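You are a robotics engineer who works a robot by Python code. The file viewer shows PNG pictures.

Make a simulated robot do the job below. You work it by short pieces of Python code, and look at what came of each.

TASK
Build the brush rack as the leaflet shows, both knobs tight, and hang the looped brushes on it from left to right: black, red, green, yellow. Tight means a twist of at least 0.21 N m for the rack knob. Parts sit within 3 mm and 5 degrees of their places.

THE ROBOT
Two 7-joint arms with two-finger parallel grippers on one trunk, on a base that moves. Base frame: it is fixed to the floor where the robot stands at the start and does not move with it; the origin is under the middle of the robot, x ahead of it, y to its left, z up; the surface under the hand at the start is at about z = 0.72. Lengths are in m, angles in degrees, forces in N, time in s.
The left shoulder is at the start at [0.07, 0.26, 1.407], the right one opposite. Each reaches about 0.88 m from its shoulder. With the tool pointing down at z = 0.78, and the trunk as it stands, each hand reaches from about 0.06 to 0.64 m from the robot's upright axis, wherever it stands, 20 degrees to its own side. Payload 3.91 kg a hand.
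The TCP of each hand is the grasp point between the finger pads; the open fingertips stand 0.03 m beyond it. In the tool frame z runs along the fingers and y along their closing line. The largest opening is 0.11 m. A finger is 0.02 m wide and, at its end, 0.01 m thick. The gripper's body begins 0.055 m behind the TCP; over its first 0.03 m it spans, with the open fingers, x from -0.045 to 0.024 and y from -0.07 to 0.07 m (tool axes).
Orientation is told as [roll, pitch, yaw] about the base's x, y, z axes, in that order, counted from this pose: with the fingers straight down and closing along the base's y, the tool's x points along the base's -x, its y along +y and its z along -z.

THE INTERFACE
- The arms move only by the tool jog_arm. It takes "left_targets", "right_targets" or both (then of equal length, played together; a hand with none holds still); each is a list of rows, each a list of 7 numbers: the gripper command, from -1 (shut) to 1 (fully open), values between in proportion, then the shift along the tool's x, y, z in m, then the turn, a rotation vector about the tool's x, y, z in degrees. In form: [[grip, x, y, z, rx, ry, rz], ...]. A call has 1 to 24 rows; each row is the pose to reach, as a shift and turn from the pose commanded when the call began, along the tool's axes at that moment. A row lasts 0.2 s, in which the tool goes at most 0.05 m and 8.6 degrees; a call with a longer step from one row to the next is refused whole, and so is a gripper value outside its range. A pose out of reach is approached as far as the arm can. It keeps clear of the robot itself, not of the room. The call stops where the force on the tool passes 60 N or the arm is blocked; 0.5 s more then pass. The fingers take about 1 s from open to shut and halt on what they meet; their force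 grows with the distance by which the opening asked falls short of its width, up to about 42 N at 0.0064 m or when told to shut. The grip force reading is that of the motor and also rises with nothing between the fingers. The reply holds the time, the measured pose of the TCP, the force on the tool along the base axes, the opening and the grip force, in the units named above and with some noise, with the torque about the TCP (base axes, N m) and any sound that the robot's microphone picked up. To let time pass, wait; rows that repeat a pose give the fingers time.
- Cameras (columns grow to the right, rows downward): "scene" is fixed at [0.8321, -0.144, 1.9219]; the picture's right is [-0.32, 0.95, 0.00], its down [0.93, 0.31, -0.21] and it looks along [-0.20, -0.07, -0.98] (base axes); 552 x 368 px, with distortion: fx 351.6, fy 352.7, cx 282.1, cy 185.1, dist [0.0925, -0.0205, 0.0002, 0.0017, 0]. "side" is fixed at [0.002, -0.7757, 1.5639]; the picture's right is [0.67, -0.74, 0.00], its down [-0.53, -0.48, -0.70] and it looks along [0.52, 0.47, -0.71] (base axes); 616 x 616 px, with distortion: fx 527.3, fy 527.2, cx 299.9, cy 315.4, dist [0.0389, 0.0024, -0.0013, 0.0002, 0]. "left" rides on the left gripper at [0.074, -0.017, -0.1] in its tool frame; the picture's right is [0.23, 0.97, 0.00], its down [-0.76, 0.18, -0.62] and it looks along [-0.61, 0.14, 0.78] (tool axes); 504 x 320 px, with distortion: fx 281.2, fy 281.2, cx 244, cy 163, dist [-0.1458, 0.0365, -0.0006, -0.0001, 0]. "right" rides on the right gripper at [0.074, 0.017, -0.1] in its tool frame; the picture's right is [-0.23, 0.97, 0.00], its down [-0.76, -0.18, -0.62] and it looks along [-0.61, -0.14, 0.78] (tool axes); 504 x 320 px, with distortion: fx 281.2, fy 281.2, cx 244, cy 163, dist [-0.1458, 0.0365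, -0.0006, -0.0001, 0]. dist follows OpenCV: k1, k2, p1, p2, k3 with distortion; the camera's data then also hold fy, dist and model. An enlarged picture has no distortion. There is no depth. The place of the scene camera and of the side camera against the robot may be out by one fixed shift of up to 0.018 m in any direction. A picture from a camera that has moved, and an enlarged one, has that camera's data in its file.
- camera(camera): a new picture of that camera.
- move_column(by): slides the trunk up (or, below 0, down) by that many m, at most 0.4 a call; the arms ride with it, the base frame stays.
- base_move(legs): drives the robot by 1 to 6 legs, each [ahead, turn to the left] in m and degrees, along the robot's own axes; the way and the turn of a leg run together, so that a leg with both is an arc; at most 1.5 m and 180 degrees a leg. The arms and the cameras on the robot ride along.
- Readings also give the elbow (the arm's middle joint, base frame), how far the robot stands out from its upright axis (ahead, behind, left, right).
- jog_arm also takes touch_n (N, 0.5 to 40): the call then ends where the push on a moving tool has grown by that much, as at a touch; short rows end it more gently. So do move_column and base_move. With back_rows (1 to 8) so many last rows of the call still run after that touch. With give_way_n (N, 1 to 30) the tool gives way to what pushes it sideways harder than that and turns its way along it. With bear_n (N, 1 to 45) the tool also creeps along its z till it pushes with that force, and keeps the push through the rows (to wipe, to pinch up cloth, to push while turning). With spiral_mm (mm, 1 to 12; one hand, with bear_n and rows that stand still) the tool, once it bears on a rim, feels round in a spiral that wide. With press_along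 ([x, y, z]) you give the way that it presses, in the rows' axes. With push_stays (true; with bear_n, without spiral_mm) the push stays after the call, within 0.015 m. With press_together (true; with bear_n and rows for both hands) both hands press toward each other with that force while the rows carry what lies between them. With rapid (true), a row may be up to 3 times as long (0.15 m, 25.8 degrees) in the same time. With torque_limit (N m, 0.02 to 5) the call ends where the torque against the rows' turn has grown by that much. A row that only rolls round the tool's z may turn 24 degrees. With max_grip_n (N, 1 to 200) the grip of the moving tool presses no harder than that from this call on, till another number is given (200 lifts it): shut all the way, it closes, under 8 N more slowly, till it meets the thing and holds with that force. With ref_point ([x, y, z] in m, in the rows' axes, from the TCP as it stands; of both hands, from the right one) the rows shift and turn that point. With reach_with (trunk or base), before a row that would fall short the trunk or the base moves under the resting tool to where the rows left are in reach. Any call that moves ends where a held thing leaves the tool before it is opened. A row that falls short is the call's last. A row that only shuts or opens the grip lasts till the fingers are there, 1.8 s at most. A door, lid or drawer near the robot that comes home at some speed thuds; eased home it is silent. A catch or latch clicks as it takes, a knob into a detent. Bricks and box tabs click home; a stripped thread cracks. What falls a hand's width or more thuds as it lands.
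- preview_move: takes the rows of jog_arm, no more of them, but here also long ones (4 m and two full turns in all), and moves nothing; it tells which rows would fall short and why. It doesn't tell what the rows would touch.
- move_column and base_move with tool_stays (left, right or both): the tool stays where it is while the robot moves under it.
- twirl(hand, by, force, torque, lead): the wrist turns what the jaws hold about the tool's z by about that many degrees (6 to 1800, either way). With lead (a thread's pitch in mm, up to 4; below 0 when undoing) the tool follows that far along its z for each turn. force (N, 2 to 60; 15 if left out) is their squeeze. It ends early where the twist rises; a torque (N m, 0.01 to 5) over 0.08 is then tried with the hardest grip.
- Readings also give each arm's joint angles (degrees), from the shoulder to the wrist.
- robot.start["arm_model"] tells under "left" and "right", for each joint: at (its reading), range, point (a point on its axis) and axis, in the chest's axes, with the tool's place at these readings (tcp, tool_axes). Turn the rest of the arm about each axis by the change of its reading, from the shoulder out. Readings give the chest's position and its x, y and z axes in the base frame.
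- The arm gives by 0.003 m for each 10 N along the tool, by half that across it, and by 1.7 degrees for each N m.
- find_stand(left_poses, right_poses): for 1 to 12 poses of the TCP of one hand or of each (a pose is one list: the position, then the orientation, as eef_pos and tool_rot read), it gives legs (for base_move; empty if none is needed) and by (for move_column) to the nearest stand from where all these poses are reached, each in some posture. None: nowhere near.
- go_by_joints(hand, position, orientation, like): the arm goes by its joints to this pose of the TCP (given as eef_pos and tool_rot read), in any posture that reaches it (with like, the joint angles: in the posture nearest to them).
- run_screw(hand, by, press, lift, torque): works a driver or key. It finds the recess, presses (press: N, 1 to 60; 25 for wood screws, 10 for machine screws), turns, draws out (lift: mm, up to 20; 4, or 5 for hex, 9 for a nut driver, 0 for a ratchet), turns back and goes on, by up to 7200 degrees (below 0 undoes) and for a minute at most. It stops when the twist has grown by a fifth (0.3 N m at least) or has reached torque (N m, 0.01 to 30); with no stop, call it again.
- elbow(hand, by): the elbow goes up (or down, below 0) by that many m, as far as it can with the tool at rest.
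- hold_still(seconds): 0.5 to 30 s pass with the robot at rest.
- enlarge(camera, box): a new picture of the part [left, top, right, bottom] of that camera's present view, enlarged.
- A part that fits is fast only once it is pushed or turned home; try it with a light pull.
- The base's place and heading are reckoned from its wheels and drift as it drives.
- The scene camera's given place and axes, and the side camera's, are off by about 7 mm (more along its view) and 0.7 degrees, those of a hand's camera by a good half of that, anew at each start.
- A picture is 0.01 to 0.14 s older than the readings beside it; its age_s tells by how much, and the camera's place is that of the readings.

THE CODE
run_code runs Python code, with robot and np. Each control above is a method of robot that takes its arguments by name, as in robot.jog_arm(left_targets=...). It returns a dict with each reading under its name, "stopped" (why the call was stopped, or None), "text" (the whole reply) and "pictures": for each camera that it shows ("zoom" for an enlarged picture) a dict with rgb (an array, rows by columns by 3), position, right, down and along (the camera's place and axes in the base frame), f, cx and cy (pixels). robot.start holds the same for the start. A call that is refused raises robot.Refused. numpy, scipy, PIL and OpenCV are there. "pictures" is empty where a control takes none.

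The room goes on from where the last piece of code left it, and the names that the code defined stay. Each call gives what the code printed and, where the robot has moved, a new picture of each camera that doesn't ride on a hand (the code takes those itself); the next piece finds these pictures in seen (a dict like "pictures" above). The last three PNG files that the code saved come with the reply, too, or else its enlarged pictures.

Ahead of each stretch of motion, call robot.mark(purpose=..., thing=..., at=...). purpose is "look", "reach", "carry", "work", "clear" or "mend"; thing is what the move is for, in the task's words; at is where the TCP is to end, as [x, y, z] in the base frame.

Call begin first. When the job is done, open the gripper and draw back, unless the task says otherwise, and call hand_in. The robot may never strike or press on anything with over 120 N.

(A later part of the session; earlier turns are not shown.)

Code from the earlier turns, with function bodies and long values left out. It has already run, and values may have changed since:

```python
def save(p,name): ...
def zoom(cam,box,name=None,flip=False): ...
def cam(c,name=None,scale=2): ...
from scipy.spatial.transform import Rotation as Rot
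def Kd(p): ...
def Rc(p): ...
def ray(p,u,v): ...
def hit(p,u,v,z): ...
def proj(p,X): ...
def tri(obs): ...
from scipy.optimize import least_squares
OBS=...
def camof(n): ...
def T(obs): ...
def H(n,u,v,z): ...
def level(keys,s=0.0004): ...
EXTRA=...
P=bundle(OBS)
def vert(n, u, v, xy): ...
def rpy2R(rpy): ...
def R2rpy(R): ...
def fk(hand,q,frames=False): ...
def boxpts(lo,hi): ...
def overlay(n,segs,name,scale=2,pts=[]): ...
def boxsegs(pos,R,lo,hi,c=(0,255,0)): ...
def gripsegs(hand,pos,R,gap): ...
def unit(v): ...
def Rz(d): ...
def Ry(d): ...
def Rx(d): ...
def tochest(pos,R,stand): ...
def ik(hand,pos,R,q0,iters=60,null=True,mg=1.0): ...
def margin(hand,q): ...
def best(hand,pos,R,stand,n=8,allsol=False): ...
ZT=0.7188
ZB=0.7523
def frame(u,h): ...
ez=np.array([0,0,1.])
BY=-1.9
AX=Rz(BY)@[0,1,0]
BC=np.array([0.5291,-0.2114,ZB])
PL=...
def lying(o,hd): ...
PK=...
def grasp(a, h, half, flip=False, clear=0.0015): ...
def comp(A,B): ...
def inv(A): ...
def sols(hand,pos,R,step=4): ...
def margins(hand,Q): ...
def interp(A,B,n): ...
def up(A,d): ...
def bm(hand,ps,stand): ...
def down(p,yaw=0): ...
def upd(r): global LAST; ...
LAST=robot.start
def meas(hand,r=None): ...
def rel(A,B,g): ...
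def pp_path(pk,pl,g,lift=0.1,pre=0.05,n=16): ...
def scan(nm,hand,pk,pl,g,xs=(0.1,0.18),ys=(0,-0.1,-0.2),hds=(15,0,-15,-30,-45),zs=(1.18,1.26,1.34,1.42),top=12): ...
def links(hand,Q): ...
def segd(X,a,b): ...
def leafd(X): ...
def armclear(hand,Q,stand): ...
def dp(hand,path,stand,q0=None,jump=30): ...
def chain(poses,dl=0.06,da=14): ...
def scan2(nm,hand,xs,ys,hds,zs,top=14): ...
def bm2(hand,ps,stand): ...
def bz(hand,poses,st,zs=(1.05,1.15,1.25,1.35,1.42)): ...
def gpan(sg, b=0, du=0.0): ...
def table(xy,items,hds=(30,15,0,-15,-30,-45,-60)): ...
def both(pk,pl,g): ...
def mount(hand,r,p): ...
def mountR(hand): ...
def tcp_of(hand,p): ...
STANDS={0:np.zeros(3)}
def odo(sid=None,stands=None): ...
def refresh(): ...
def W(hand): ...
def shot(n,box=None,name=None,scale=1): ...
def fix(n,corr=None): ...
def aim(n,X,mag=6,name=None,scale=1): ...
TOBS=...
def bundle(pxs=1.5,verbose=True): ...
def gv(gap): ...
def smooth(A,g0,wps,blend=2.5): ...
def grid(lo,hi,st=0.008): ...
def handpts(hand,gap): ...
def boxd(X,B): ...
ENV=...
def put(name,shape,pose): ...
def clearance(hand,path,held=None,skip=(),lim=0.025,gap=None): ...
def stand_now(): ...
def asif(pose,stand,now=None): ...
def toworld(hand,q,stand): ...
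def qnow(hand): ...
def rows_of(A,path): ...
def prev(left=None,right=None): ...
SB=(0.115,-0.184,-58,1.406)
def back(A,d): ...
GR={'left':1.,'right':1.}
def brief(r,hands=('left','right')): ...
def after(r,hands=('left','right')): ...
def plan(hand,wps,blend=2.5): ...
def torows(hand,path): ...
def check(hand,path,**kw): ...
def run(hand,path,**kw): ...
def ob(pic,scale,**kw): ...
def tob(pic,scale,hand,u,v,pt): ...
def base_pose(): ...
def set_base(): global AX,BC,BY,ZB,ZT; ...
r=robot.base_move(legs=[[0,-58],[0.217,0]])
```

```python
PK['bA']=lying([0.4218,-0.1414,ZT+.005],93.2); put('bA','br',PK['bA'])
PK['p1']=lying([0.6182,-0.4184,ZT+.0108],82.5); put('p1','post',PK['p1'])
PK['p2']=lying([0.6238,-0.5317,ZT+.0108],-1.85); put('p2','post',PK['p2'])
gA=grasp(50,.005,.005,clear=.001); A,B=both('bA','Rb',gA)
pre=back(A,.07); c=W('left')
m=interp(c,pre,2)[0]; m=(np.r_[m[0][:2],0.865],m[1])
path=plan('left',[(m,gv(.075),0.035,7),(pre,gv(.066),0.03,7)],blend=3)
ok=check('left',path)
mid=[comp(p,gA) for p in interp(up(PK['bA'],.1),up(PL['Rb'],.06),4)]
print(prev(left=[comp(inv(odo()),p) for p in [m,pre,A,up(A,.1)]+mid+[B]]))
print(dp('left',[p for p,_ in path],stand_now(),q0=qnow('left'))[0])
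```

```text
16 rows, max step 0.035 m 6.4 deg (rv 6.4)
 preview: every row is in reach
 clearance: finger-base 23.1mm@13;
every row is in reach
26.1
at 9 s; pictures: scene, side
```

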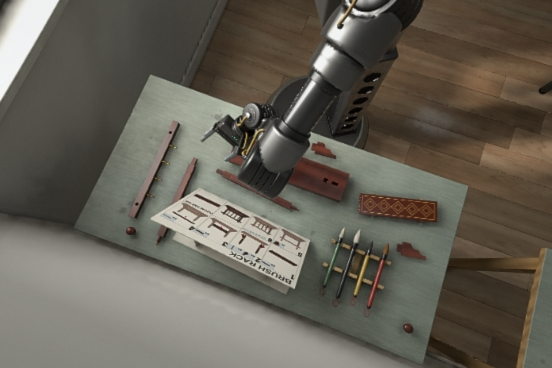

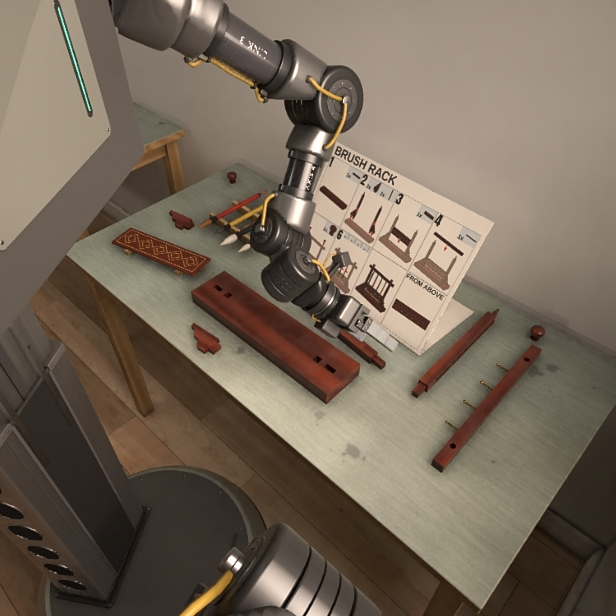

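```python
def mark(purpose,thing,pose): robot.mark(purpose=purpose,thing=thing,at=[float(v) for v in comp(inv(odo()),pose)[0]])
mark('reach','bracket',pre)
run('left',path); print(pre[0],R2rpy(pre[1]))
shot('l3',name='a.png',scale=2)
aim('l3_a',PK['bA'][0]+[0,0.03,0],2.2,'b.png',2)
aim('sd3_a',PK['bA'][0]+[0,0.03,0.02],6,'c.png')
```

```text
t=12.5 stopped=None
 left pos [0.4161, -0.056, 0.7902] rot [0.1, 49.9, 93.4] F [0.1, -0.1, 0.4] T [0.02, -0.01, 0.02] gap 0.0658 gf 0.0 q [-18.4, 47.3, -102.8, 81.0, 70.6, 2.7, -138.2] 
 stand [0.1131, -0.1869, -58.8] 1.4069 {"left joints allow a turn about the tool's z of": [40.0, -360.0]}
[ 0.417  -0.0556  0.7904] [ 0.  50.  93.2]
at 13 s; pictures: scene, side, a.png, b.png, c.png
```

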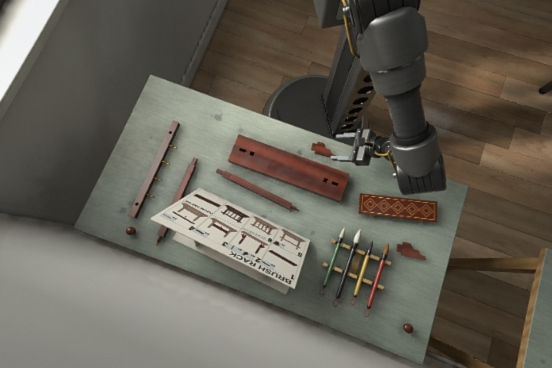

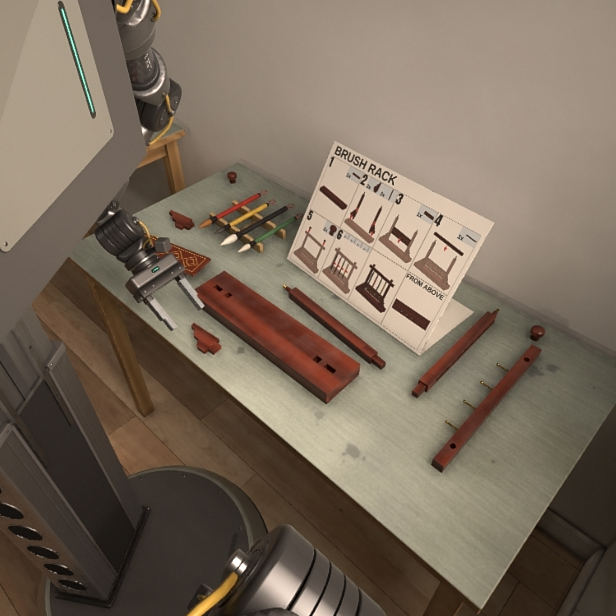

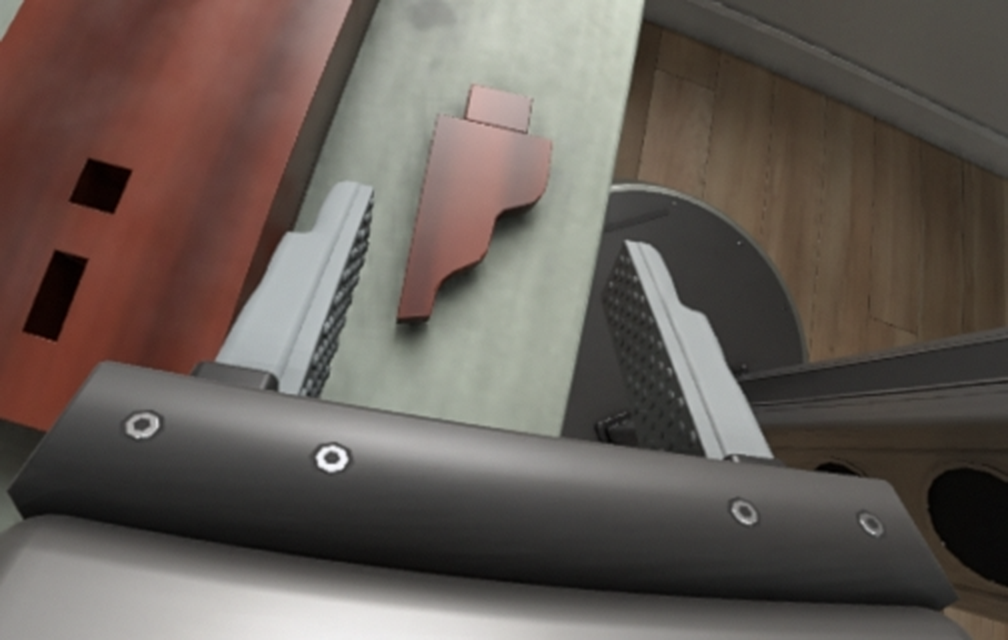

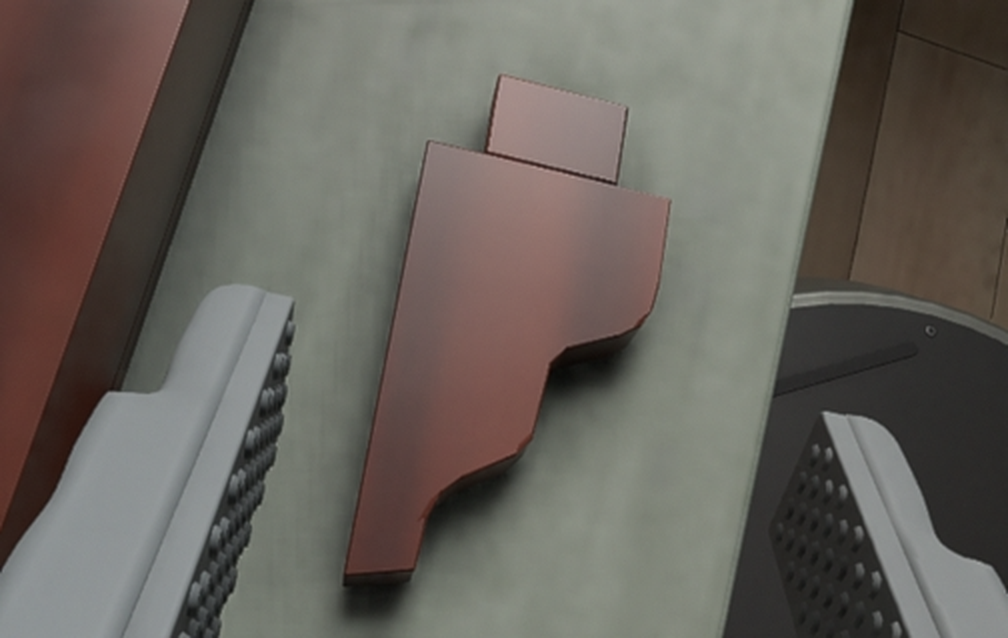

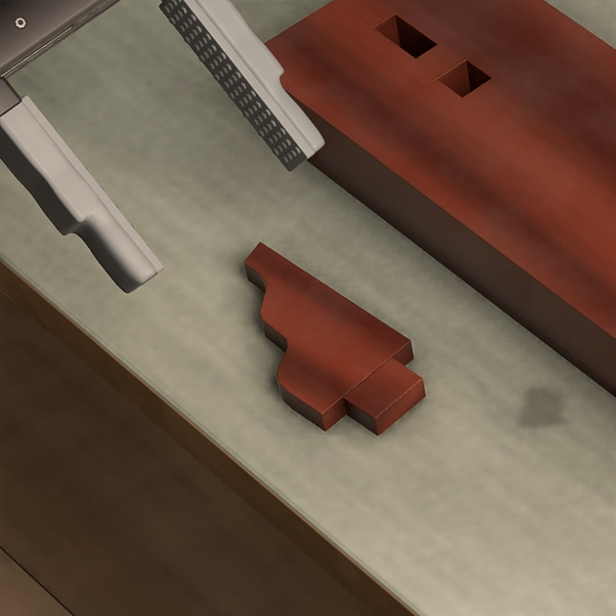

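```python
shot('l3_b',[0,65,100,180],'a.png',2)
ob('l3_a',2,bA_tip=(345,575),bA_tipC=(413,570),bA_shS=(428,141),bA_shC=(671,200),bA_tenS=(501,74),bA_tenC=(628,106))
ob('sd3_a',1,bA_tip=(260,242),bA_tipC=(244,261),bA_shS=(411,340),bA_shC=(322,415),bA_tenS=(423,378),bA_tenC=(375,420),bA_shCb=(325,431),mLp_FL=(467,60),mLp_NL=(438,79),mLp_NR=(463,97),mLp_FR=(491,79),mLb_FL=(396,15),mLb_NL=(375,30),mLb_NR=(417,58),mLb_FR=(437,44))
OBS.pop('bA_shCb')
tob('l3_a',2,'left',294,298,(.01,-.0329,.03)); tob('l3_a',2,'left',822,411,(.01,.0329,.03)); tob('l3_a',2,'left',768,528,(-.01,.0329,.03))
tob('sd3_a',1,'left',308,157,(.01,-.0329,.03)); tob('sd3_a',1,'left',290,172,(-.01,-.0329,.03)); tob('sd3_a',1,'left',163,268,(.01,.0329,.03))
EXTRA.append(level(['bA_tip','bA_tipC','bA_shS','bA_shC'],.0002))
bundle(); set_base(); print(ZT,{k:P[k] for k in OBS if k[:2]=='bA'})
```

```text
scene [ 7.8  4.1 -2.2] [ 0.13  0.16 -0.1 ]
side [-4.5 -7.3  0.2] [-0.55  0.07  0.47]
left [-2.3 -1.  -0.2] [-0.01  0.19 -0.07]
right [ 0.4 -3.2 -1.3] [-0.28 -0.09  0.12]
stands {0: (array([0., 0.]), np.float64(0.0)), 1: (array([ 3. , -0.5]), np.float64(0.07))} cost 48.4
large: [('sc_baseL', 'mLp_NL', [-0.2, 0.9]), ('r1_a', 'p1_sh_N', [-0.8, -0.1]), ('r0_b', 'green_tip', [-0.8, -1.2]), ('r0_b', 'black_tip', [-0.6, -1.3]), ('sc_brush', 'red_tip', [-1.2, -0.2]), ('sc_brush', 'brL_tipF', [-0.8, 0.6]), ('l0_a', 'brL_tipF', [0.6, -0.7]), ('sc_brush', 'brL_shF', [1.0, 1.4]), ('r0_b', 'leaf_L', [-1.3, -1.5]), ('sc_brush', 'leaf_L', [-0.4, 0.8]), ('sc_barA', 'p2_sh_R', [0.9, -0.1]), ('sc_baseL', 'bA_shS', [1.0, -0.7]), ('sc_baseL', 'bA_tenS', [1.6, -0.1]), ('sc_baseL', 'bA_tenC', [0.2, -0.9]), ('l3_a', 'pad', [-0.4, 0.9]), ('sd3_a', 'pad', [-1.3, -0.1]), ('sd3_a', 'pad', [-1.8, -0.3]), ('sd3_a', 'pad', [0.9, -1.6])]
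centre [ 0.5281 -0.2108  0.752 ] [ 0.5281 -0.211   0.752 ] yaw -1.8789653452372186 spacing 0.27024368745659205 0.33830099142285136
mLp [14.4 14.3 14.4 14.2] mRp [14.5 14.4 14.6 14.5] mLb [24.1 23.9 10.8 10.5] mRb [24.6 24.7 10.9 10.5] 0.7179606176688879 {'bA_tip': array([ 0.4389, -0.0633,  0.7283]), 'bA_shS': array([ 0.4431, -0.1404,  0.7283]), 'bA_shC': array([ 0.3992, -0.1429,  0.7282]), 'bA_tenS': array([ 0.4337, -0.157 ,  0.7284]), 'bA_tenC': array([ 0.4101, -0.1584,  0.7276]), 'bA_tipC': array([ 0.4286, -0.0664,  0.7283])}
at 13 s; pictures: a.png
```

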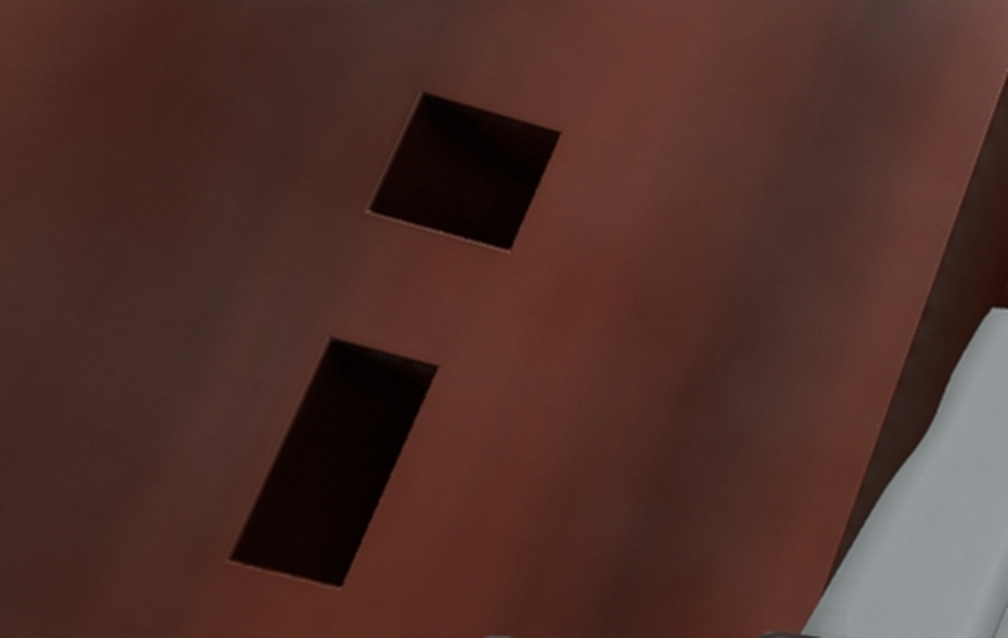

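```python
TOBS[:]=[(n,u,v,h,(p[0],p[1]+np.sign(p[1])*0.0008,p[2])) for n,u,v,h,p in TOBS]
def pad(pic,scale,hand,u,v,sx,sy): tob(pic,scale,hand,u,v,(.01*sx,sy*(LAST[hand+'_finger_gap']/2+.0008),.03))
ob('l3_b',2,mLp_FR=(423,92),mLp_NR=(562,131),mLp_NL=(510,251),mLp_FL=(367,211),mLb_FR=(331,336),mLb_NR=(439,366),mLb_NL=(342,587),mLb_FL=(229,560))
for k in ('bA_shS','bA_tenS','bA_tenC','bA_shC'): OBS[k]=[o for o in OBS[k] if o[0]!='sc_baseL']
bundle(); set_base(); print(ZT,{k:P[k] for k in OBS if k[:2]=='bA'})
zt=np.mean([P[k][2] for k in ('bA_tip','bA_shS','bA_shC')])
o=(P['bA_shS']+P['bA_shC'])/2; d=P['bA_tip']-P['bA_shS']; hd=np.degrees(np.arctan2(d[1],d[0])); print(o,hd,np.linalg.norm(P['bA_shS']-P['bA_shC']))
F=lying([o[0],o[1],zt-.005],hd); Fi=inv(F)
print([np.round((Fi[1]@H('l3_a',u/2,v/2,zt)+Fi[0])*1000,1)[[0,2]].tolist() for u,v in [(671,200),(664,255),(654,300),(643,322),(562,350),(548,372),(532,436),(516,455),(440,494),(424,520),(413,570),(628,106),(501,74)]])
print(H('sd3_a',325,431,ZT),vert('sd3_a',325,431,P['bA_shC']),vert('sd3_a',378,436,P['bA_tenC']))
```

```text
scene [ 7.6  0.5 -2.8] [-0.01  0.18 -0.07]
side [-6.1 -5.9 -0.4] [-0.46  0.12  0.43]
left [-2.5 -0.9 -1.8] [-0.07  0.28 -0.12]
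right [ 0.4 -3.1 -2.4] [-0.29 -0.12  0.14]
stands {0: (array([0., 0.]), np.float64(0.0)), 1: (array([ 2.5, -0.8]), np.float64(0.05))} cost 39.7
large: [('r0_a', 'p1_ten_F', [0.6, -0.5]), ('r0_b', 'green_tip', [-0.8, -1.2]), ('r0_b', 'black_tip', [-0.6, -1.4]), ('sc_brush', 'red_tip', [-1.1, -0.2]), ('sc_brush', 'brL_tipF', [-0.7, 0.6]), ('sc_brush', 'brL_shF', [1.1, 1.5]), ('r0_b', 'leaf_L', [-1.2, -1.5]), ('sc_barA', 'p2_sh_R', [0.9, -0.1]), ('sd_grip', 'pad', [0.8, -0.7]), ('sd1_fL', 'pad', [-0.1, 0.8]), ('l3_a', 'pad', [-0.1, 0.8]), ('sd3_a', 'pad', [-0.9, -0.3]), ('sd3_a', 'pad', [0.6, -0.7])]
centre [ 0.5275 -0.2108  0.7528] [ 0.5275 -0.2109  0.7527] yaw -1.8865556796792073 spacing 0.2701003656005907 0.3382806364975454
mLp [14.6 14.6 14.5 14.5] mRp [14.5 14.4 14.7 14.6] mLb [24.6 24.5 10.8 10.7] mRb [24.6 24.7 11.  10.5] 0.7187444155670577 {'bA_tip': array([ 0.4384, -0.0632,  0.7289]), 'bA_shS': array([ 0.4424, -0.1404,  0.7289]), 'bA_shC': array([ 0.3985, -0.1431,  0.7289]), 'bA_tenS': array([ 0.4331, -0.157 ,  0.7291]), 'bA_tenC': array([ 0.4093, -0.1585,  0.7284]), 'bA_tipC': array([ 0.4281, -0.0663,  0.7289])}
[ 0.4205 -0.1417  0.7289] 93.03312974060196 0.04397948668074887
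[[22.0, 0.2], [22.1, 10.9], [21.5, 19.7], [20.1, 24.2], [6.9, 32.5], [5.1, 36.9], [4.1, 48.6], [2.0, 52.4], [-9.2, 61.5], [-11.0, 66.3], [-11.4, 74.8], [11.8, -15.9], [-11.5, -15.9]]
[ 0.3991 -0.1419  0.7187] [ 0.3984 -0.143   0.7202] [ 0.4092 -0.1585  0.7201]
at 13 s; pictures: none, as the robot has not moved
```

```python
PK['bA']=lying([o[0],o[1],0.7190+.005],hd); put('bA','br',PK['bA'])
gA=grasp(50,.005,.005,clear=.0013); A,B=both('bA','Rb',gA)
path=plan('left',[(back(A,.012),gv(.058),0.025),(A,gv(.056),0.008)],blend=2)
assert check('left',path)
mark('reach','bracket',A)
run('left',path); print(A[0],R2rpy(A[1]))
aim('l4_a',PK['bA'][0]+[0,0.01,0],2,'b.png',2)
aim('sd4_a',PK['bA'][0]+[0,0.02,0.02],6,'c.png')
```

```text
6 rows, max step 0.022 m 0.1 deg (rv 0.1)
 preview: every row is in reach
 clearance: finger-base 18.4mm@5; finger-bA 6.0mm@4; finger-table 1.6mm@5; body-base 15.9mm@5;
t=14.5 stopped=None
 left pos [0.4211, -0.1091, 0.7473] rot [0.1, 50.1, 92.9] F [0.1, -0.1, 0.1] T [-0.01, 0.01, -0.02] gap 0.056 gf 0.0 q [-13.3, 42.5, -100.3, 74.5, 63.5, 1.2, -134.9] 
 stand [0.1131, -0.1869, -58.8] 1.4069 {"left joints allow a turn about the tool's z of": [40.0, -360.0]}
[ 0.4188 -0.1091  0.7472] [ 0.     50.     93.0331]
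at 15 s; pictures: scene, side, b.png, c.png
```

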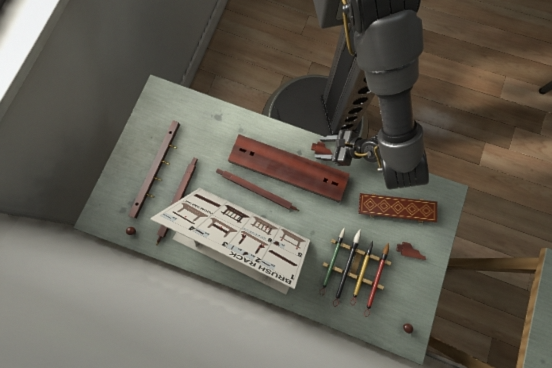

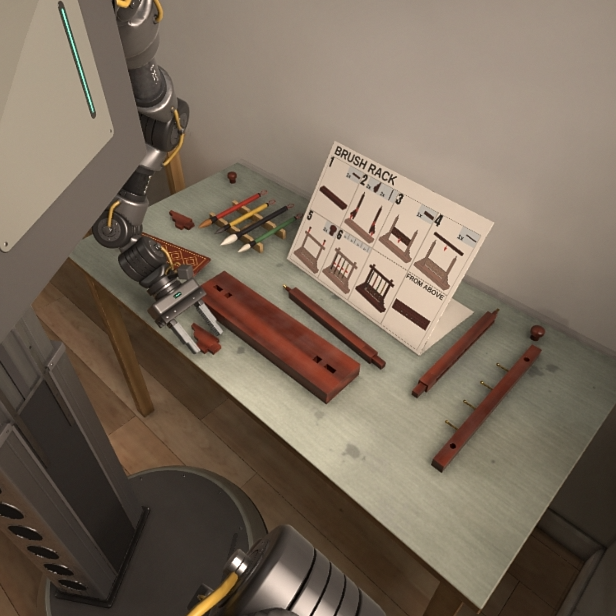

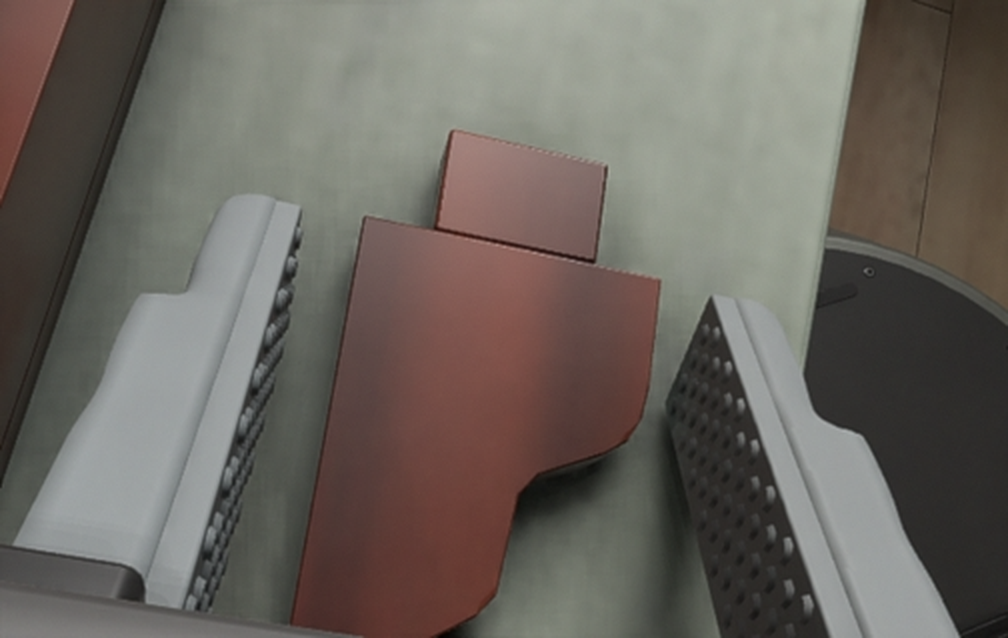

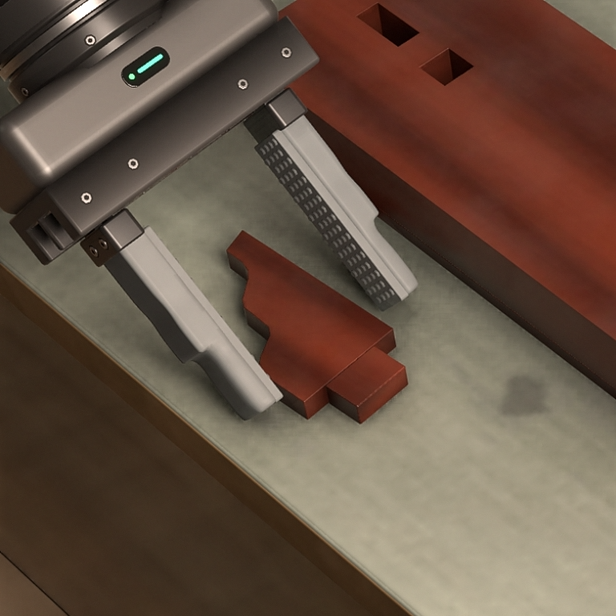

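```python
ob('l4_a',2,bA_shS=(364,215),bA_shC=(661,280),bA_tenS=(452,129),bA_tenC=(608,165))
ob('sd4_a',1,bA_tip=(243,230),bA_tipC=(227,249),bA_shS=(394,328),bA_shC=(304,402),bA_tenS=(405,366),bA_tenC=(357,407))
pad('l4_a',2,'left',302,205,1,-1); pad('l4_a',2,'left',712,294,1,1); pad('l4_a',2,'left',664,408,-1,1)
pad('sd4_a',1,'left',402,298,1,-1); pad('sd4_a',1,'left',383,311,-1,-1); pad('sd4_a',1,'left',283,397,1,1)
bundle(); set_base(); print(ZT,{k:P[k] for k in OBS if k[:2]=='bA'})
print(vert('sd4_a',308,418,P['bA_shC']),vert('sd4_a',361,423,P['bA_tenC']),vert('sd4_a',395,345,P['bA_shS']))
c=W('left'); print('lowest finger corner',c[0]+c[1]@[-.01,0,.03],'front corner',c[0]+c[1]@[.01,0,.03])
```

```text
scene [ 6.4  0.5 -2.4] [-0.    0.24 -0.05]
side [-5.6 -5.9  0.3] [-0.46  0.09  0.45]
left [-2.2 -0.7 -2. ] [-0.03  0.2  -0.09]
right [ 0.4 -3.  -2.4] [-0.26 -0.12  0.15]
stands {0: (array([0., 0.]), np.float64(0.0)), 1: (array([ 2.1, -0.8]), np.float64(0.04))} cost 46.8
large: [('r0_a', 'p1_ten_F', [0.6, -0.6]), ('r0_a', 'p2_ten_R', [0.1, -0.8]), ('r0_b', 'green_tip', [-0.9, -1.3]), ('r0_b', 'black_tip', [-0.7, -1.5]), ('l0_a', 'yellow_tip', [0.2, 0.8]), ('sc_brush', 'red_tip', [-1.0, -0.2]), ('sc_brush', 'brL_tipF', [-0.7, 0.5]), ('sc_brush', 'brL_shF', [1.2, 1.5]), ('r0_b', 'leaf_L', [-1.3, -1.6]), ('sc_barA', 'p2_sh_R', [0.9, -0.1]), ('sd_grip', 'pad', [0.8, -0.8]), ('sd_grip', 'pad', [-0.0, -0.9]), ('sd1_fL', 'pad', [-0.1, 0.9]), ('sd3_a', 'pad', [-1.1, -0.1]), ('sd4_a', 'pad', [0.6, -1.0])]
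centre [ 0.5273 -0.2108  0.7528] [ 0.5274 -0.2109  0.7528] yaw -1.8959763657462871 spacing 0.269985118032896 0.3381789778848249
mLp [14.6 14.6 14.6 14.5] mRp [14.5 14.4 14.7 14.6] mLb [24.6 24.5 10.8 10.7] mRb [24.6 24.7 10.9 10.5] 0.7188329324590568 {'bA_tip': array([ 0.4383, -0.0632,  0.7291]), 'bA_shS': array([ 0.4425, -0.1406,  0.7291]), 'bA_shC': array([ 0.3986, -0.143 ,  0.7291]), 'bA_tenS': array([ 0.4331, -0.157 ,  0.7293]), 'bA_tenC': array([ 0.4094, -0.1585,  0.7287]), 'bA_tipC': array([ 0.428 , -0.0663,  0.7291])}
[ 0.3987 -0.143   0.7206] [ 0.4095 -0.1586  0.7205] [ 0.4421 -0.1403  0.7203]
lowest finger corner [ 0.4216 -0.1257  0.7203] front corner [ 0.4222 -0.1385  0.7357]
at 15 s; pictures: none, as the robot has not moved
```

```python
o=(P['bA_shS']+P['bA_shC'])/2; d=P['bA_tip']-P['bA_shS']; hd=np.degrees(np.arctan2(d[1],d[0]))
PK['bA']=lying([o[0],o[1],0.7243],hd)
c=W('left'); dy=(c[1].T@(PK['bA'][0]-c[0]))[1]; print(dy)
mark('reach','bracket',c)
r=robot.jog_arm(left_targets=[[gv(.05),0,dy,0,0,0,0],[-1,0,dy,0,0,0,0]]); GR['left']=-1; after(r,('left',))
shot('l5_a',[118,2,370,162],'b.png',2)
aim('sd5_a',PK['bA'][0]+[0,0.02,0.02],6,'c.png')
```

```text
0.0017788678961329447
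t=15.5 stopped=None
 left pos [0.418, -0.1102, 0.7471] rot [0.2, 50.2, 92.9] F [0.4, 0.0, 1.0] T [-0.04, 0.0, 0.0] gap 0.0427 gf 42.1 q [-13.5, 42.4, -100.3, 74.7, 63.8, 1.1, -135.4] 
 stand [0.1131, -0.1869, -58.8] 1.4069 {"left joints allow a turn about the tool's z of": [40.0, -360.0]}
at 16 s; pictures: scene, side, b.png, c.png
```

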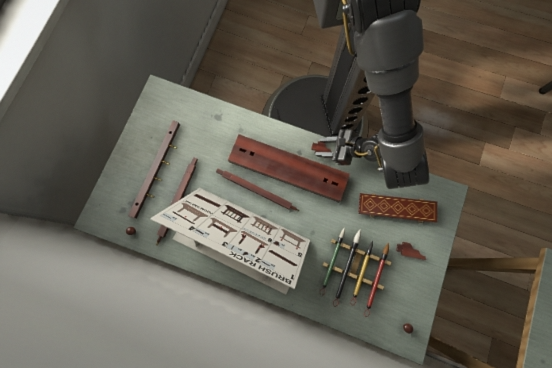

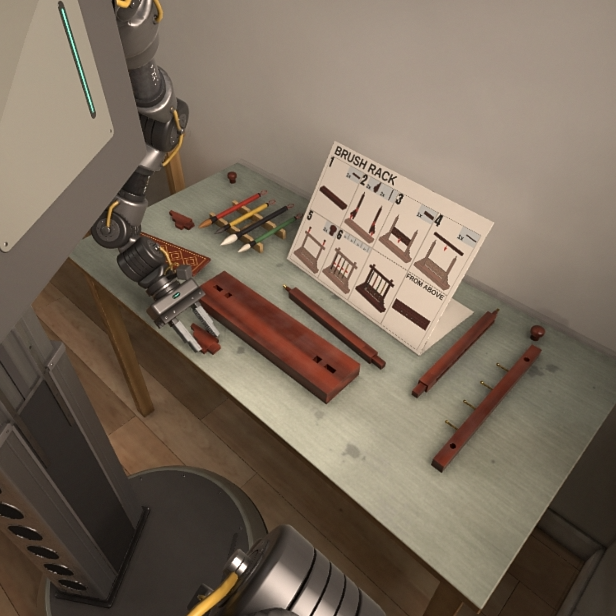

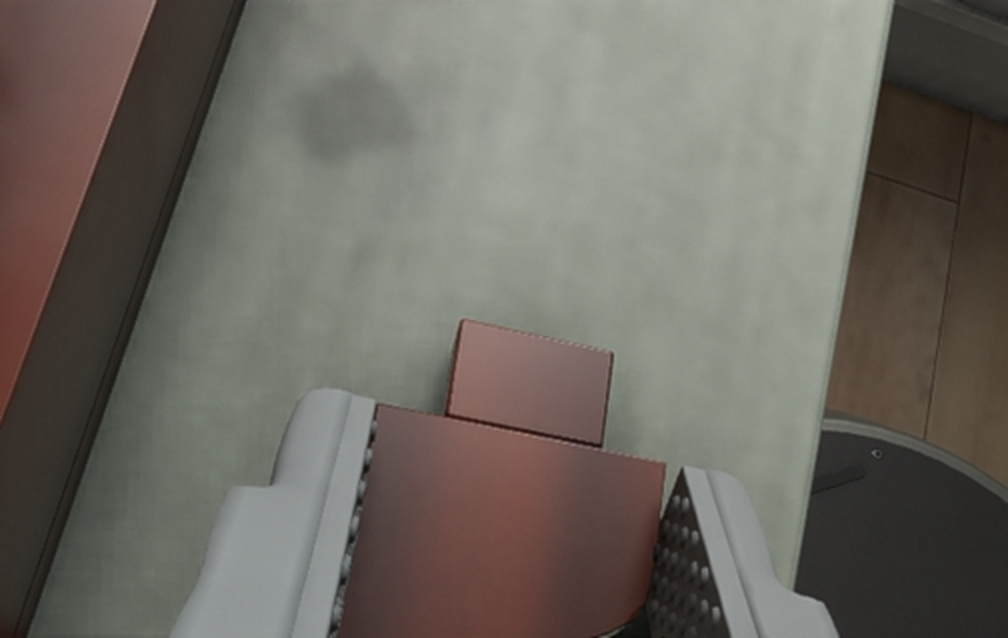

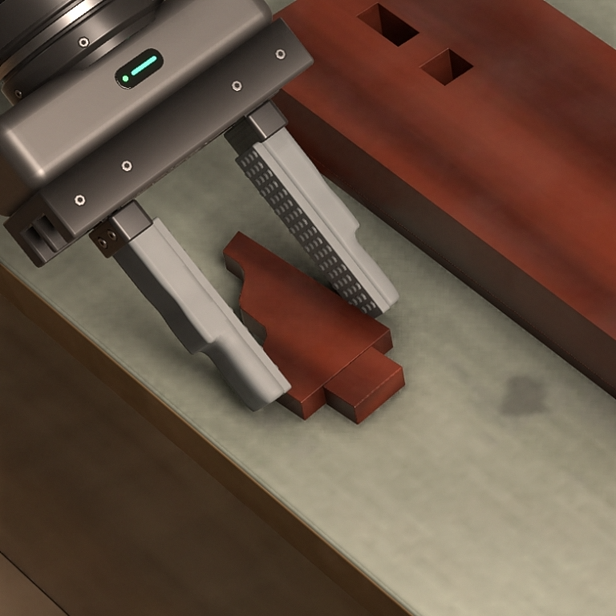

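```python
s_,c_=H('l5_a',376/2,403/2,0.7291),H('l5_a',666/2,463/2,0.7291); o=(s_+c_)/2; print(s_,c_,H('sd5_a',391,328,.7291),H('sd5_a',302,402,.7291),H('sd5_a',240,231,.7291))
d=H('sd5_a',240,231,.7291)-H('sd5_a',391,328,.7291); hd=np.degrees(np.arctan2(d[1],d[0])); print(hd, np.degrees(np.arctan2(*(s_-c_)[[1,0]]))+90)
F=lying([o[0],o[1],0.7243],R2rpy(W('left')[1])[2]); G_=comp(inv(F),W('left')); print('hand in part',G_[0])
def partpath(frames,G,grip=-1,v=0.04,om=7.8): return [(comp(f,G),grip,v,om) for f in frames]
F1=up(F,.085);F2=up(PL['Rb'],.06); fr=interp(F1,F2,10)
first=(up(F,.05)[0],F[1]@Rot.from_rotvec(Rot.from_matrix(F[1].T@fr[0][1]).as_rotvec()*0.5).as_matrix())
wps=partpath([first],G_,v=.025)+partpath(fr[1:-1],G_)+partpath([(up(PL['Rb'],.048)[0],PL['Rb'][1])],G_,v=.03)+partpath([up(PL['Rb'],.024)],G_,v=.014)
path=plan('left',wps)
ok=check('left',path,held=('br',G_),skip=('bA',),gap=.043)
print(dp('left',[p for p,_ in path],stand_now(),q0=qnow('left'),jump=40)[0])
```

```text
[ 0.4416 -0.1407  0.7291] [ 0.3979 -0.1432  0.7291] [ 0.442  -0.1398  0.7291] [ 0.3981 -0.1422  0.7291] [ 0.4374 -0.0628  0.7291]
93.39087983475825 93.25256292993875
hand in part [0.0001 0.0228 0.0318]
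21 rows, max step 0.028 m 7.6 deg (rv 7.6)
 preview: every row is in reach
 clearance: finger-table 5.8mm@0; body-base 19.6mm@0; held-table 4.9mm@0; held-base 8.0mm@20;
24.3
at 16 s; pictures: scene, side
```

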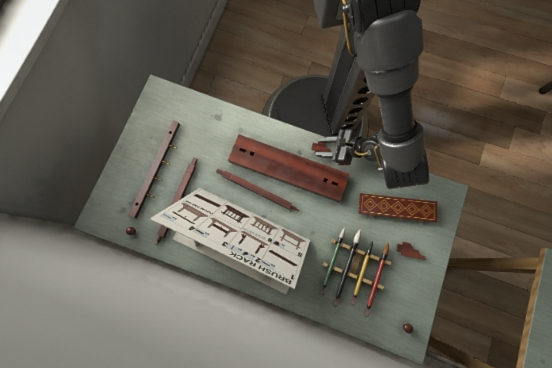

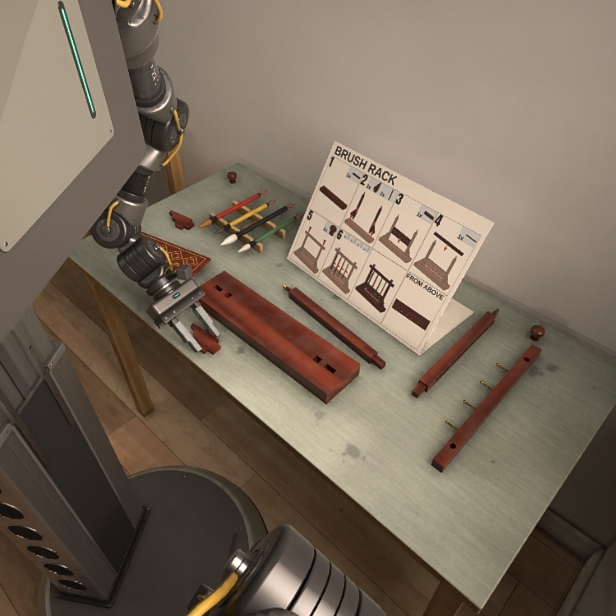

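```python
mark('carry','bracket',path[-1][0])
run('left',path); print(path[-1][0][0][0:3],R2rpy(path[-1][0][1]))
shot('l6',name='a.png',scale=2)
aim('l6_a',PL['Rb'][0]+[0,0.0,0.012],2.6,'b.png',2)
aim('sd6_a',PL['Rb'][0]+[0,0.0,0.035],6,'c.png',2)
```

```text
t=20.0 stopped=None
 left pos [0.5447, -0.3796, 0.8072] rot [0.2, -39.5, 178.2] F [0.2, -0.3, 0.1] T [-0.01, 0.0, -0.02] gap 0.0427 gf 42.4 q [45.8, 35.0, -88.0, 58.6, -60.6, 21.1, -16.7] 
 stand [0.1131, -0.1869, -58.8] 1.4064 {"left joints allow a turn about the tool's z of": [190.0, -200.0]}
[ 0.5445 -0.3807  0.8087] [  0.2231 -39.8037 178.104 ]
at 20 s; pictures: scene, side, a.png, b.png, c.png
```

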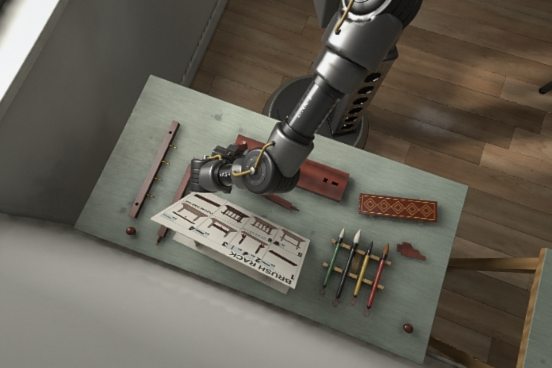

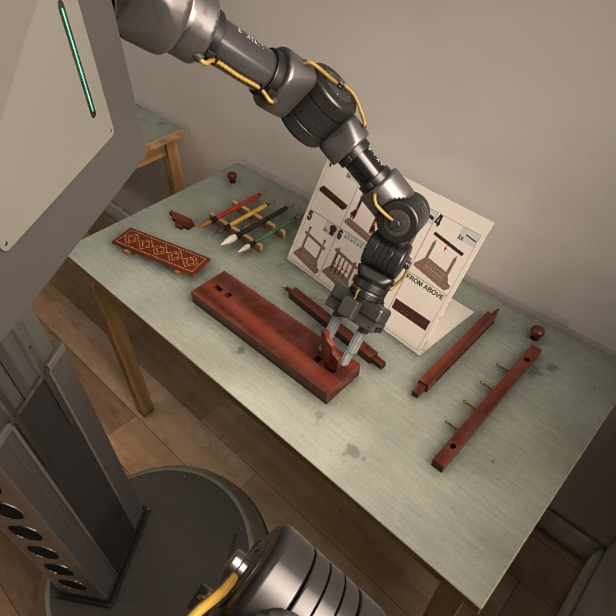

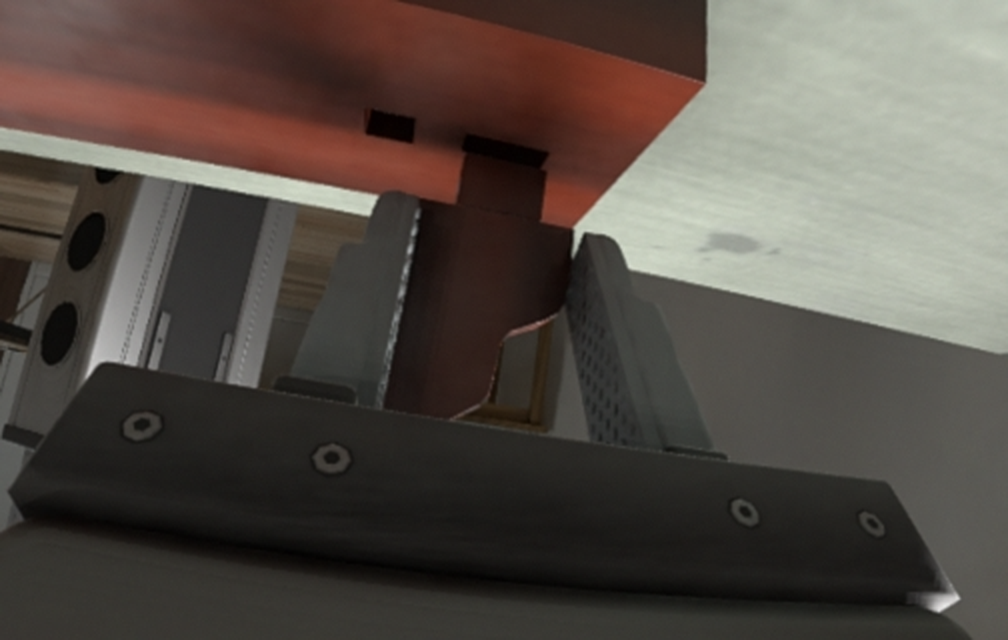

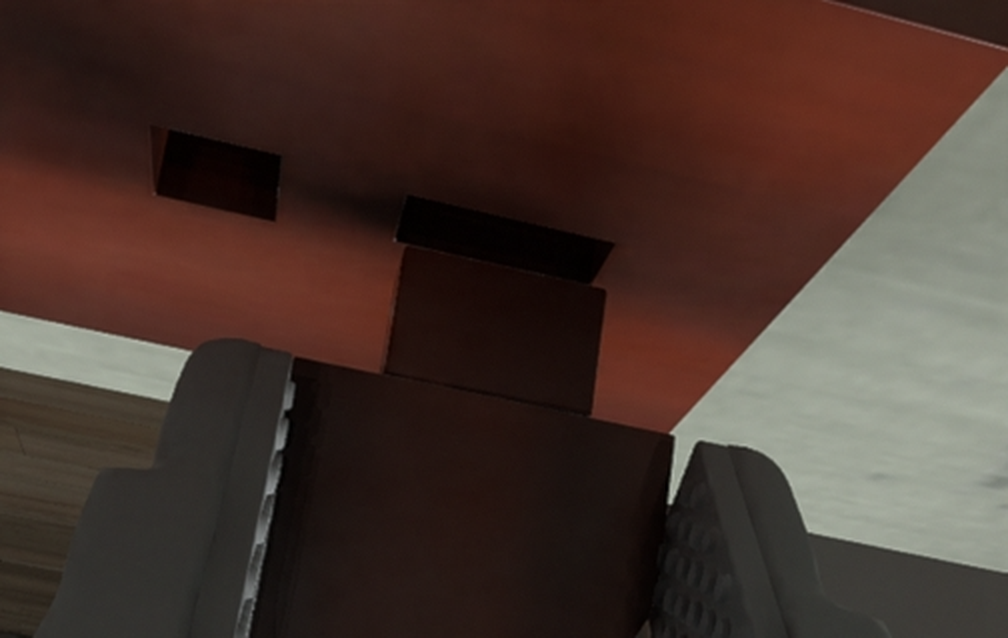

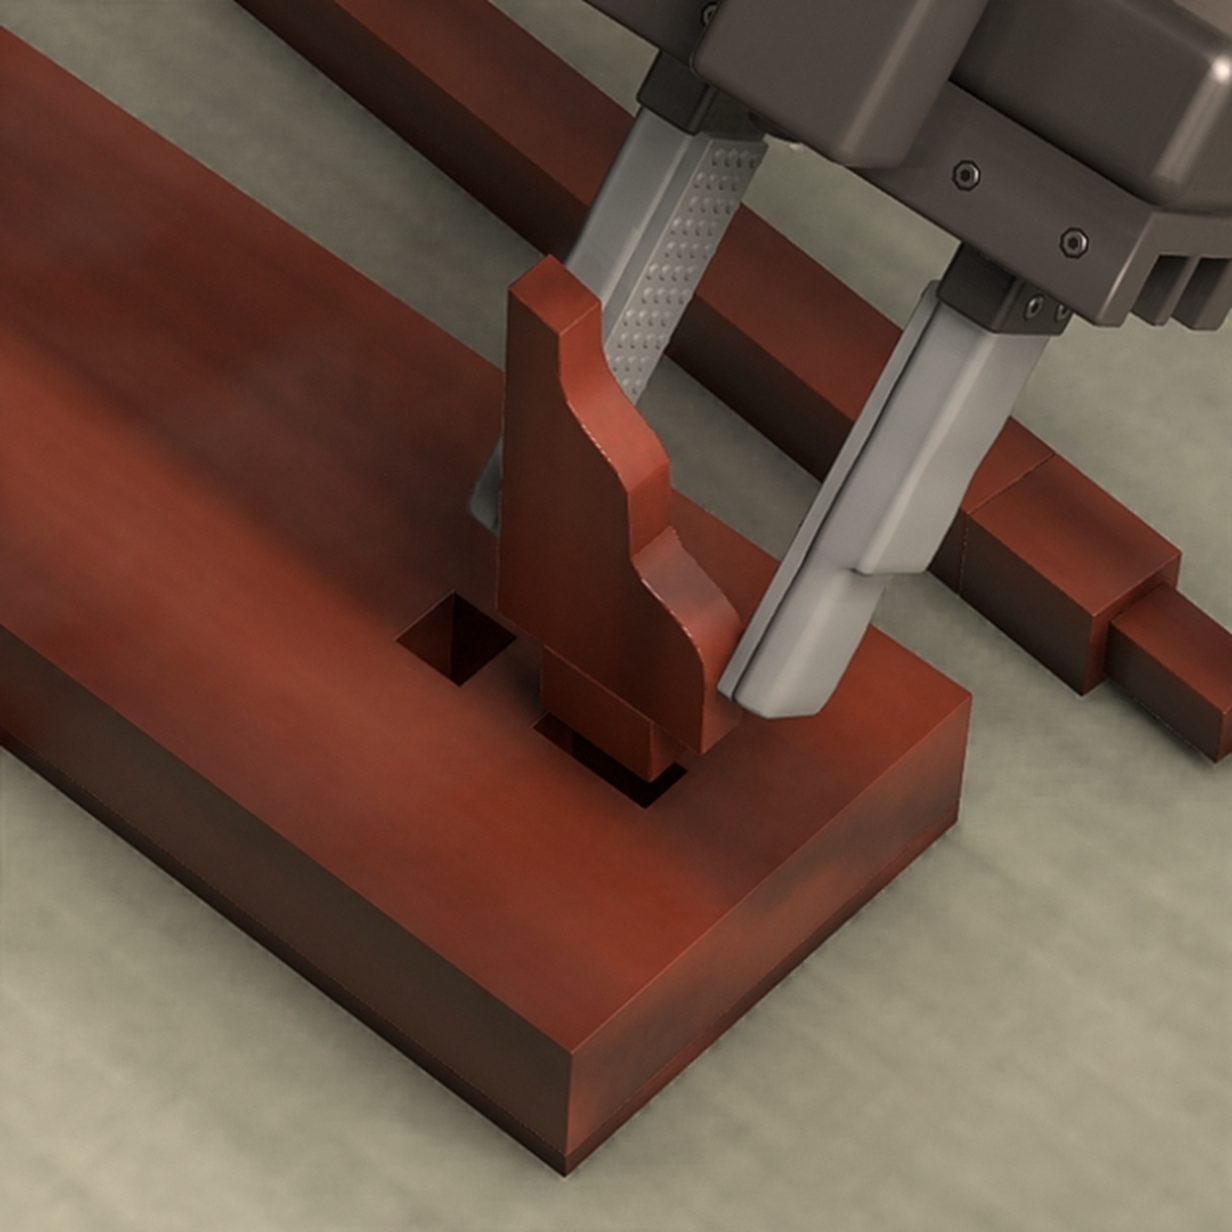

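```python
ob('l6_a',2,mRb_FL=(408,194),mRb_FR=(615,243),mRb_NL=(394,240),mRp_FL=(150,125),mRp_FR=(283,156),mRp_NR=(277,221),mRp_NL=(155,193))
ob('sd6_a',2,mRp_FL=(455,591),mRp_NL=(395,639),mRp_NR=(458,686),mRp_FR=(517,638),mRb_NL=(533,727),mRb_NR=(647,808),mRb_FR=(688,771),BRN=(571,1052),BRF=(971,695),BRNb=(566,1177))
bundle(); set_base()
def offs(pic):
    E=[np.array([u,v])-proj(fix(pic),P[k])[0] for k,os_ in OBS.items() for n,u,v in os_ if n==pic and k in P]
    return np.mean(E,0) if E else np.zeros(2)
def fitpose(F0,obs,sp=0.003,sa=2.0,px=1.0,verbose=True):
    """obs: (picture, scale, u, v, point in the part's frame)"""
    O={n:offs(n) for n in {o[0] for o in obs}}; C={n:fix(n) for n in O}
    def pose(x): return F0[0]+x[:3],Rot.from_rotvec(x[3:]).as_matrix()@F0[1]
    def res(x):
        F=pose(x); return np.concatenate([(proj(C[n],F[0]+F[1]@np.array(pt))[0]+O[n]-((np.array([u,v])+.5)/s-.5))/px for n,s,u,v,pt in obs]+[x[:3]/sp,x[3:]/np.radians(sa)])
    s=least_squares(res,np.zeros(6),x_scale=.001,loss='soft_l1',f_scale=2)
    if verbose: print('offsets',{k:np.round(v,1).tolist() for k,v in O.items()},'moved',np.round(s.x[:3]*1000,2),np.round(np.degrees(s.x[3:]),2),'res',np.round(s.fun[:-6].reshape(-1,2),1).tolist())
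    return pose(s.x)
def diff(F,T_): print('part vs place: mm',np.round(T_[1].T@(F[0]-T_[0])*1000,2),'deg',np.round(np.degrees(Rot.from_matrix(T_[1].T@F[1]).as_rotvec()),2))
ht=.0048; tw=.0117
F0=comp(W('left'),inv(G_)); diff(F0,PL['Rb'])
Fh=fitpose(F0,[('sd6_a',2,509,288,(-.022,-ht,.077)),('sd6_a',2,551,254,(-.022,ht,.077)),('sd6_a',2,561,334,(-.0114,-ht,.0748)),('sd6_a',2,600,302,(-.0114,ht,.0748)),('sd6_a',2,497,609,(-.022,-ht,0)),('sd6_a',2,702,755,(.022,-ht,0)),
  ('sd6_a',2,650,783,(tw,-ht,-.016)),('sd6_a',2,544,645,(-tw,-ht,0)),('sd6_a',2,651,721,(tw,-ht,0)),('l6_a',2,404,246,(-tw,ht,-.016)),('l6_a',2,607,290,(tw,ht,-.016)),('l6_a',2,674,435,(.022,ht,0)),('l6_a',2,294,357,(-.022,ht,0))])
diff(Fh,PL['Rb'])
print('slot centre in place frame',PL['Rb'][1].T@(np.mean([P['mRb'+k] for k in ('_FL','_FR','_NL','_NR')],0)-PL['Rb'][0]))
```

```text
scene [ 5.8 -0.7 -2.1] [-0.05  0.27 -0.03]
side [-5.9 -5.3  1.1] [-0.43  0.11  0.4 ]
left [-1.8 -0.6 -2.2] [-0.03  0.11 -0.12]
right [ 0.6 -3.  -2.5] [-0.29 -0.15  0.15]
stands {0: (array([0., 0.]), np.float64(0.0)), 1: (array([ 2.2, -1.4]), np.float64(0.04))} cost 55.1
large: [('sc_baseL', 'mLb_FR', [-0.1, -0.9]), ('sc_baseL', 'mLp_FR', [-0.1, -1.0]), ('r1_a', 'p1_ten_F', [-0.1, 0.8]), ('r1_a', 'p1_sh_F', [-0.6, 0.5]), ('r0_b', 'green_tip', [-0.8, -1.5]), ('r0_b', 'black_tip', [-0.6, -1.6]), ('l0_a', 'yellow_tip', [0.4, 0.7]), ('sc_brush', 'red_tip', [-0.9, -0.2]), ('sc_brush', 'brL_tipF', [-0.7, 0.5]), ('l0_a', 'brL_tipF', [0.6, -0.7]), ('sc_brush', 'brL_shF', [1.3, 1.5]), ('r0_b', 'leaf_L', [-1.1, -1.7]), ('r1_a', 'BRN', [-0.3, 0.8]), ('sc_barA', 'p2_sh_R', [0.9, -0.2]), ('sd_grip', 'pad', [0.9, -0.9]), ('sd_grip', 'pad', [0.2, -1.0]), ('sd3_a', 'pad', [-0.8, 0.2]), ('sd4_a', 'pad', [0.9, -0.7])]
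centre [ 0.5272 -0.2109  0.7532] [ 0.5273 -0.211   0.7532] yaw -1.8739066302827265 spacing 0.26948537309567566 0.33755636242938764
mLp [14.6 14.6 14.6 14.5] mRp [14.5 14.5 14.6 14.5] mLb [24.6 24.5 10.8 10.7] mRb [24.6 24.9 10.8 10.4] part vs place: mm [-0.56  0.31 22.01] deg [0.28 0.03 0.  ]
offsets {'l6_a': [-1.3, -0.1], 'sd6_a': [0.1, -0.1]} moved [-0.28 -0.49 -0.15] [0.18 0.35 0.35] res [[0.1, 0.6], [-0.3, 0.9], [-0.3, -0.2], [0.8, -1.0], [-0.9, 0.2], [-0.3, 0.2], [-1.0, -0.2], [-0.6, -1.0], [0.7, -0.2], [1.4, -0.4], [-0.4, -0.3], [1.4, 0.7], [-0.8, -0.1]]
part vs place: mm [-0.06  0.05 21.87] deg [-0.08  0.2   0.35]
slot centre in place frame [-0.0003  0.     -0.    ]
at 20 s; pictures: none, as the robot has not moved
```

```python
G_=comp(inv(Fh),W('left'))
tgt=(np.mean([P['mRb'+k] for k in ('_FL','_FR','_NL','_NR')],0),PL['Rb'][1])
def lower(hand,G,tgt,hs,**kw):
    path=[(comp(up(tgt,h),G),GR[hand]) for h in hs]
    r=run(hand,path,**kw); diff(comp(W(hand),inv(G)),tgt); return r
mark('carry','bracket',comp(tgt,G_))
r=lower('left',G_,tgt,[.02,.0175,.015,.012,.008,.004,.001,-.001],touch_n=5)
aim('l7_a',PL['Rb'][0]+[0,0.0,0.012],2.6,'b.png',1)
aim('sd7_a',PL['Rb'][0]+[0,0.0,0.035],6,'c.png',1)
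```

```text
t=22.4 stopped=stopped in row 8 (left hand): the force on the tool changed by as much as was asked; the commanded pose now lies on the row's line, as far along as the tool got
 left pos [0.5441, -0.3793, 0.7853] rot [0.2, -39.5, 178.1] F [-0.2, -0.5, 0.3] T [-0.02, 0.03, 0.02] gap 0.0427 gf 42.5 q [45.1, 31.6, -90.3, 51.2, -59.3, 24.0, -19.9] 
 stand [0.1131, -0.1869, -58.8] 1.4064 {"left joints allow a turn about the tool's z of": [190.0, -220.0], 'stopped in row 8 (left hand)': "the force on the tool changed by as much as was asked; the commanded pose now lies on the row's line, as far along as the tool got"}
part vs place: mm [-0.7  -0.58 -0.05] deg [-0.06  0.16  0.34]
at 22 s; pictures: scene, side, b.png, c.png
```

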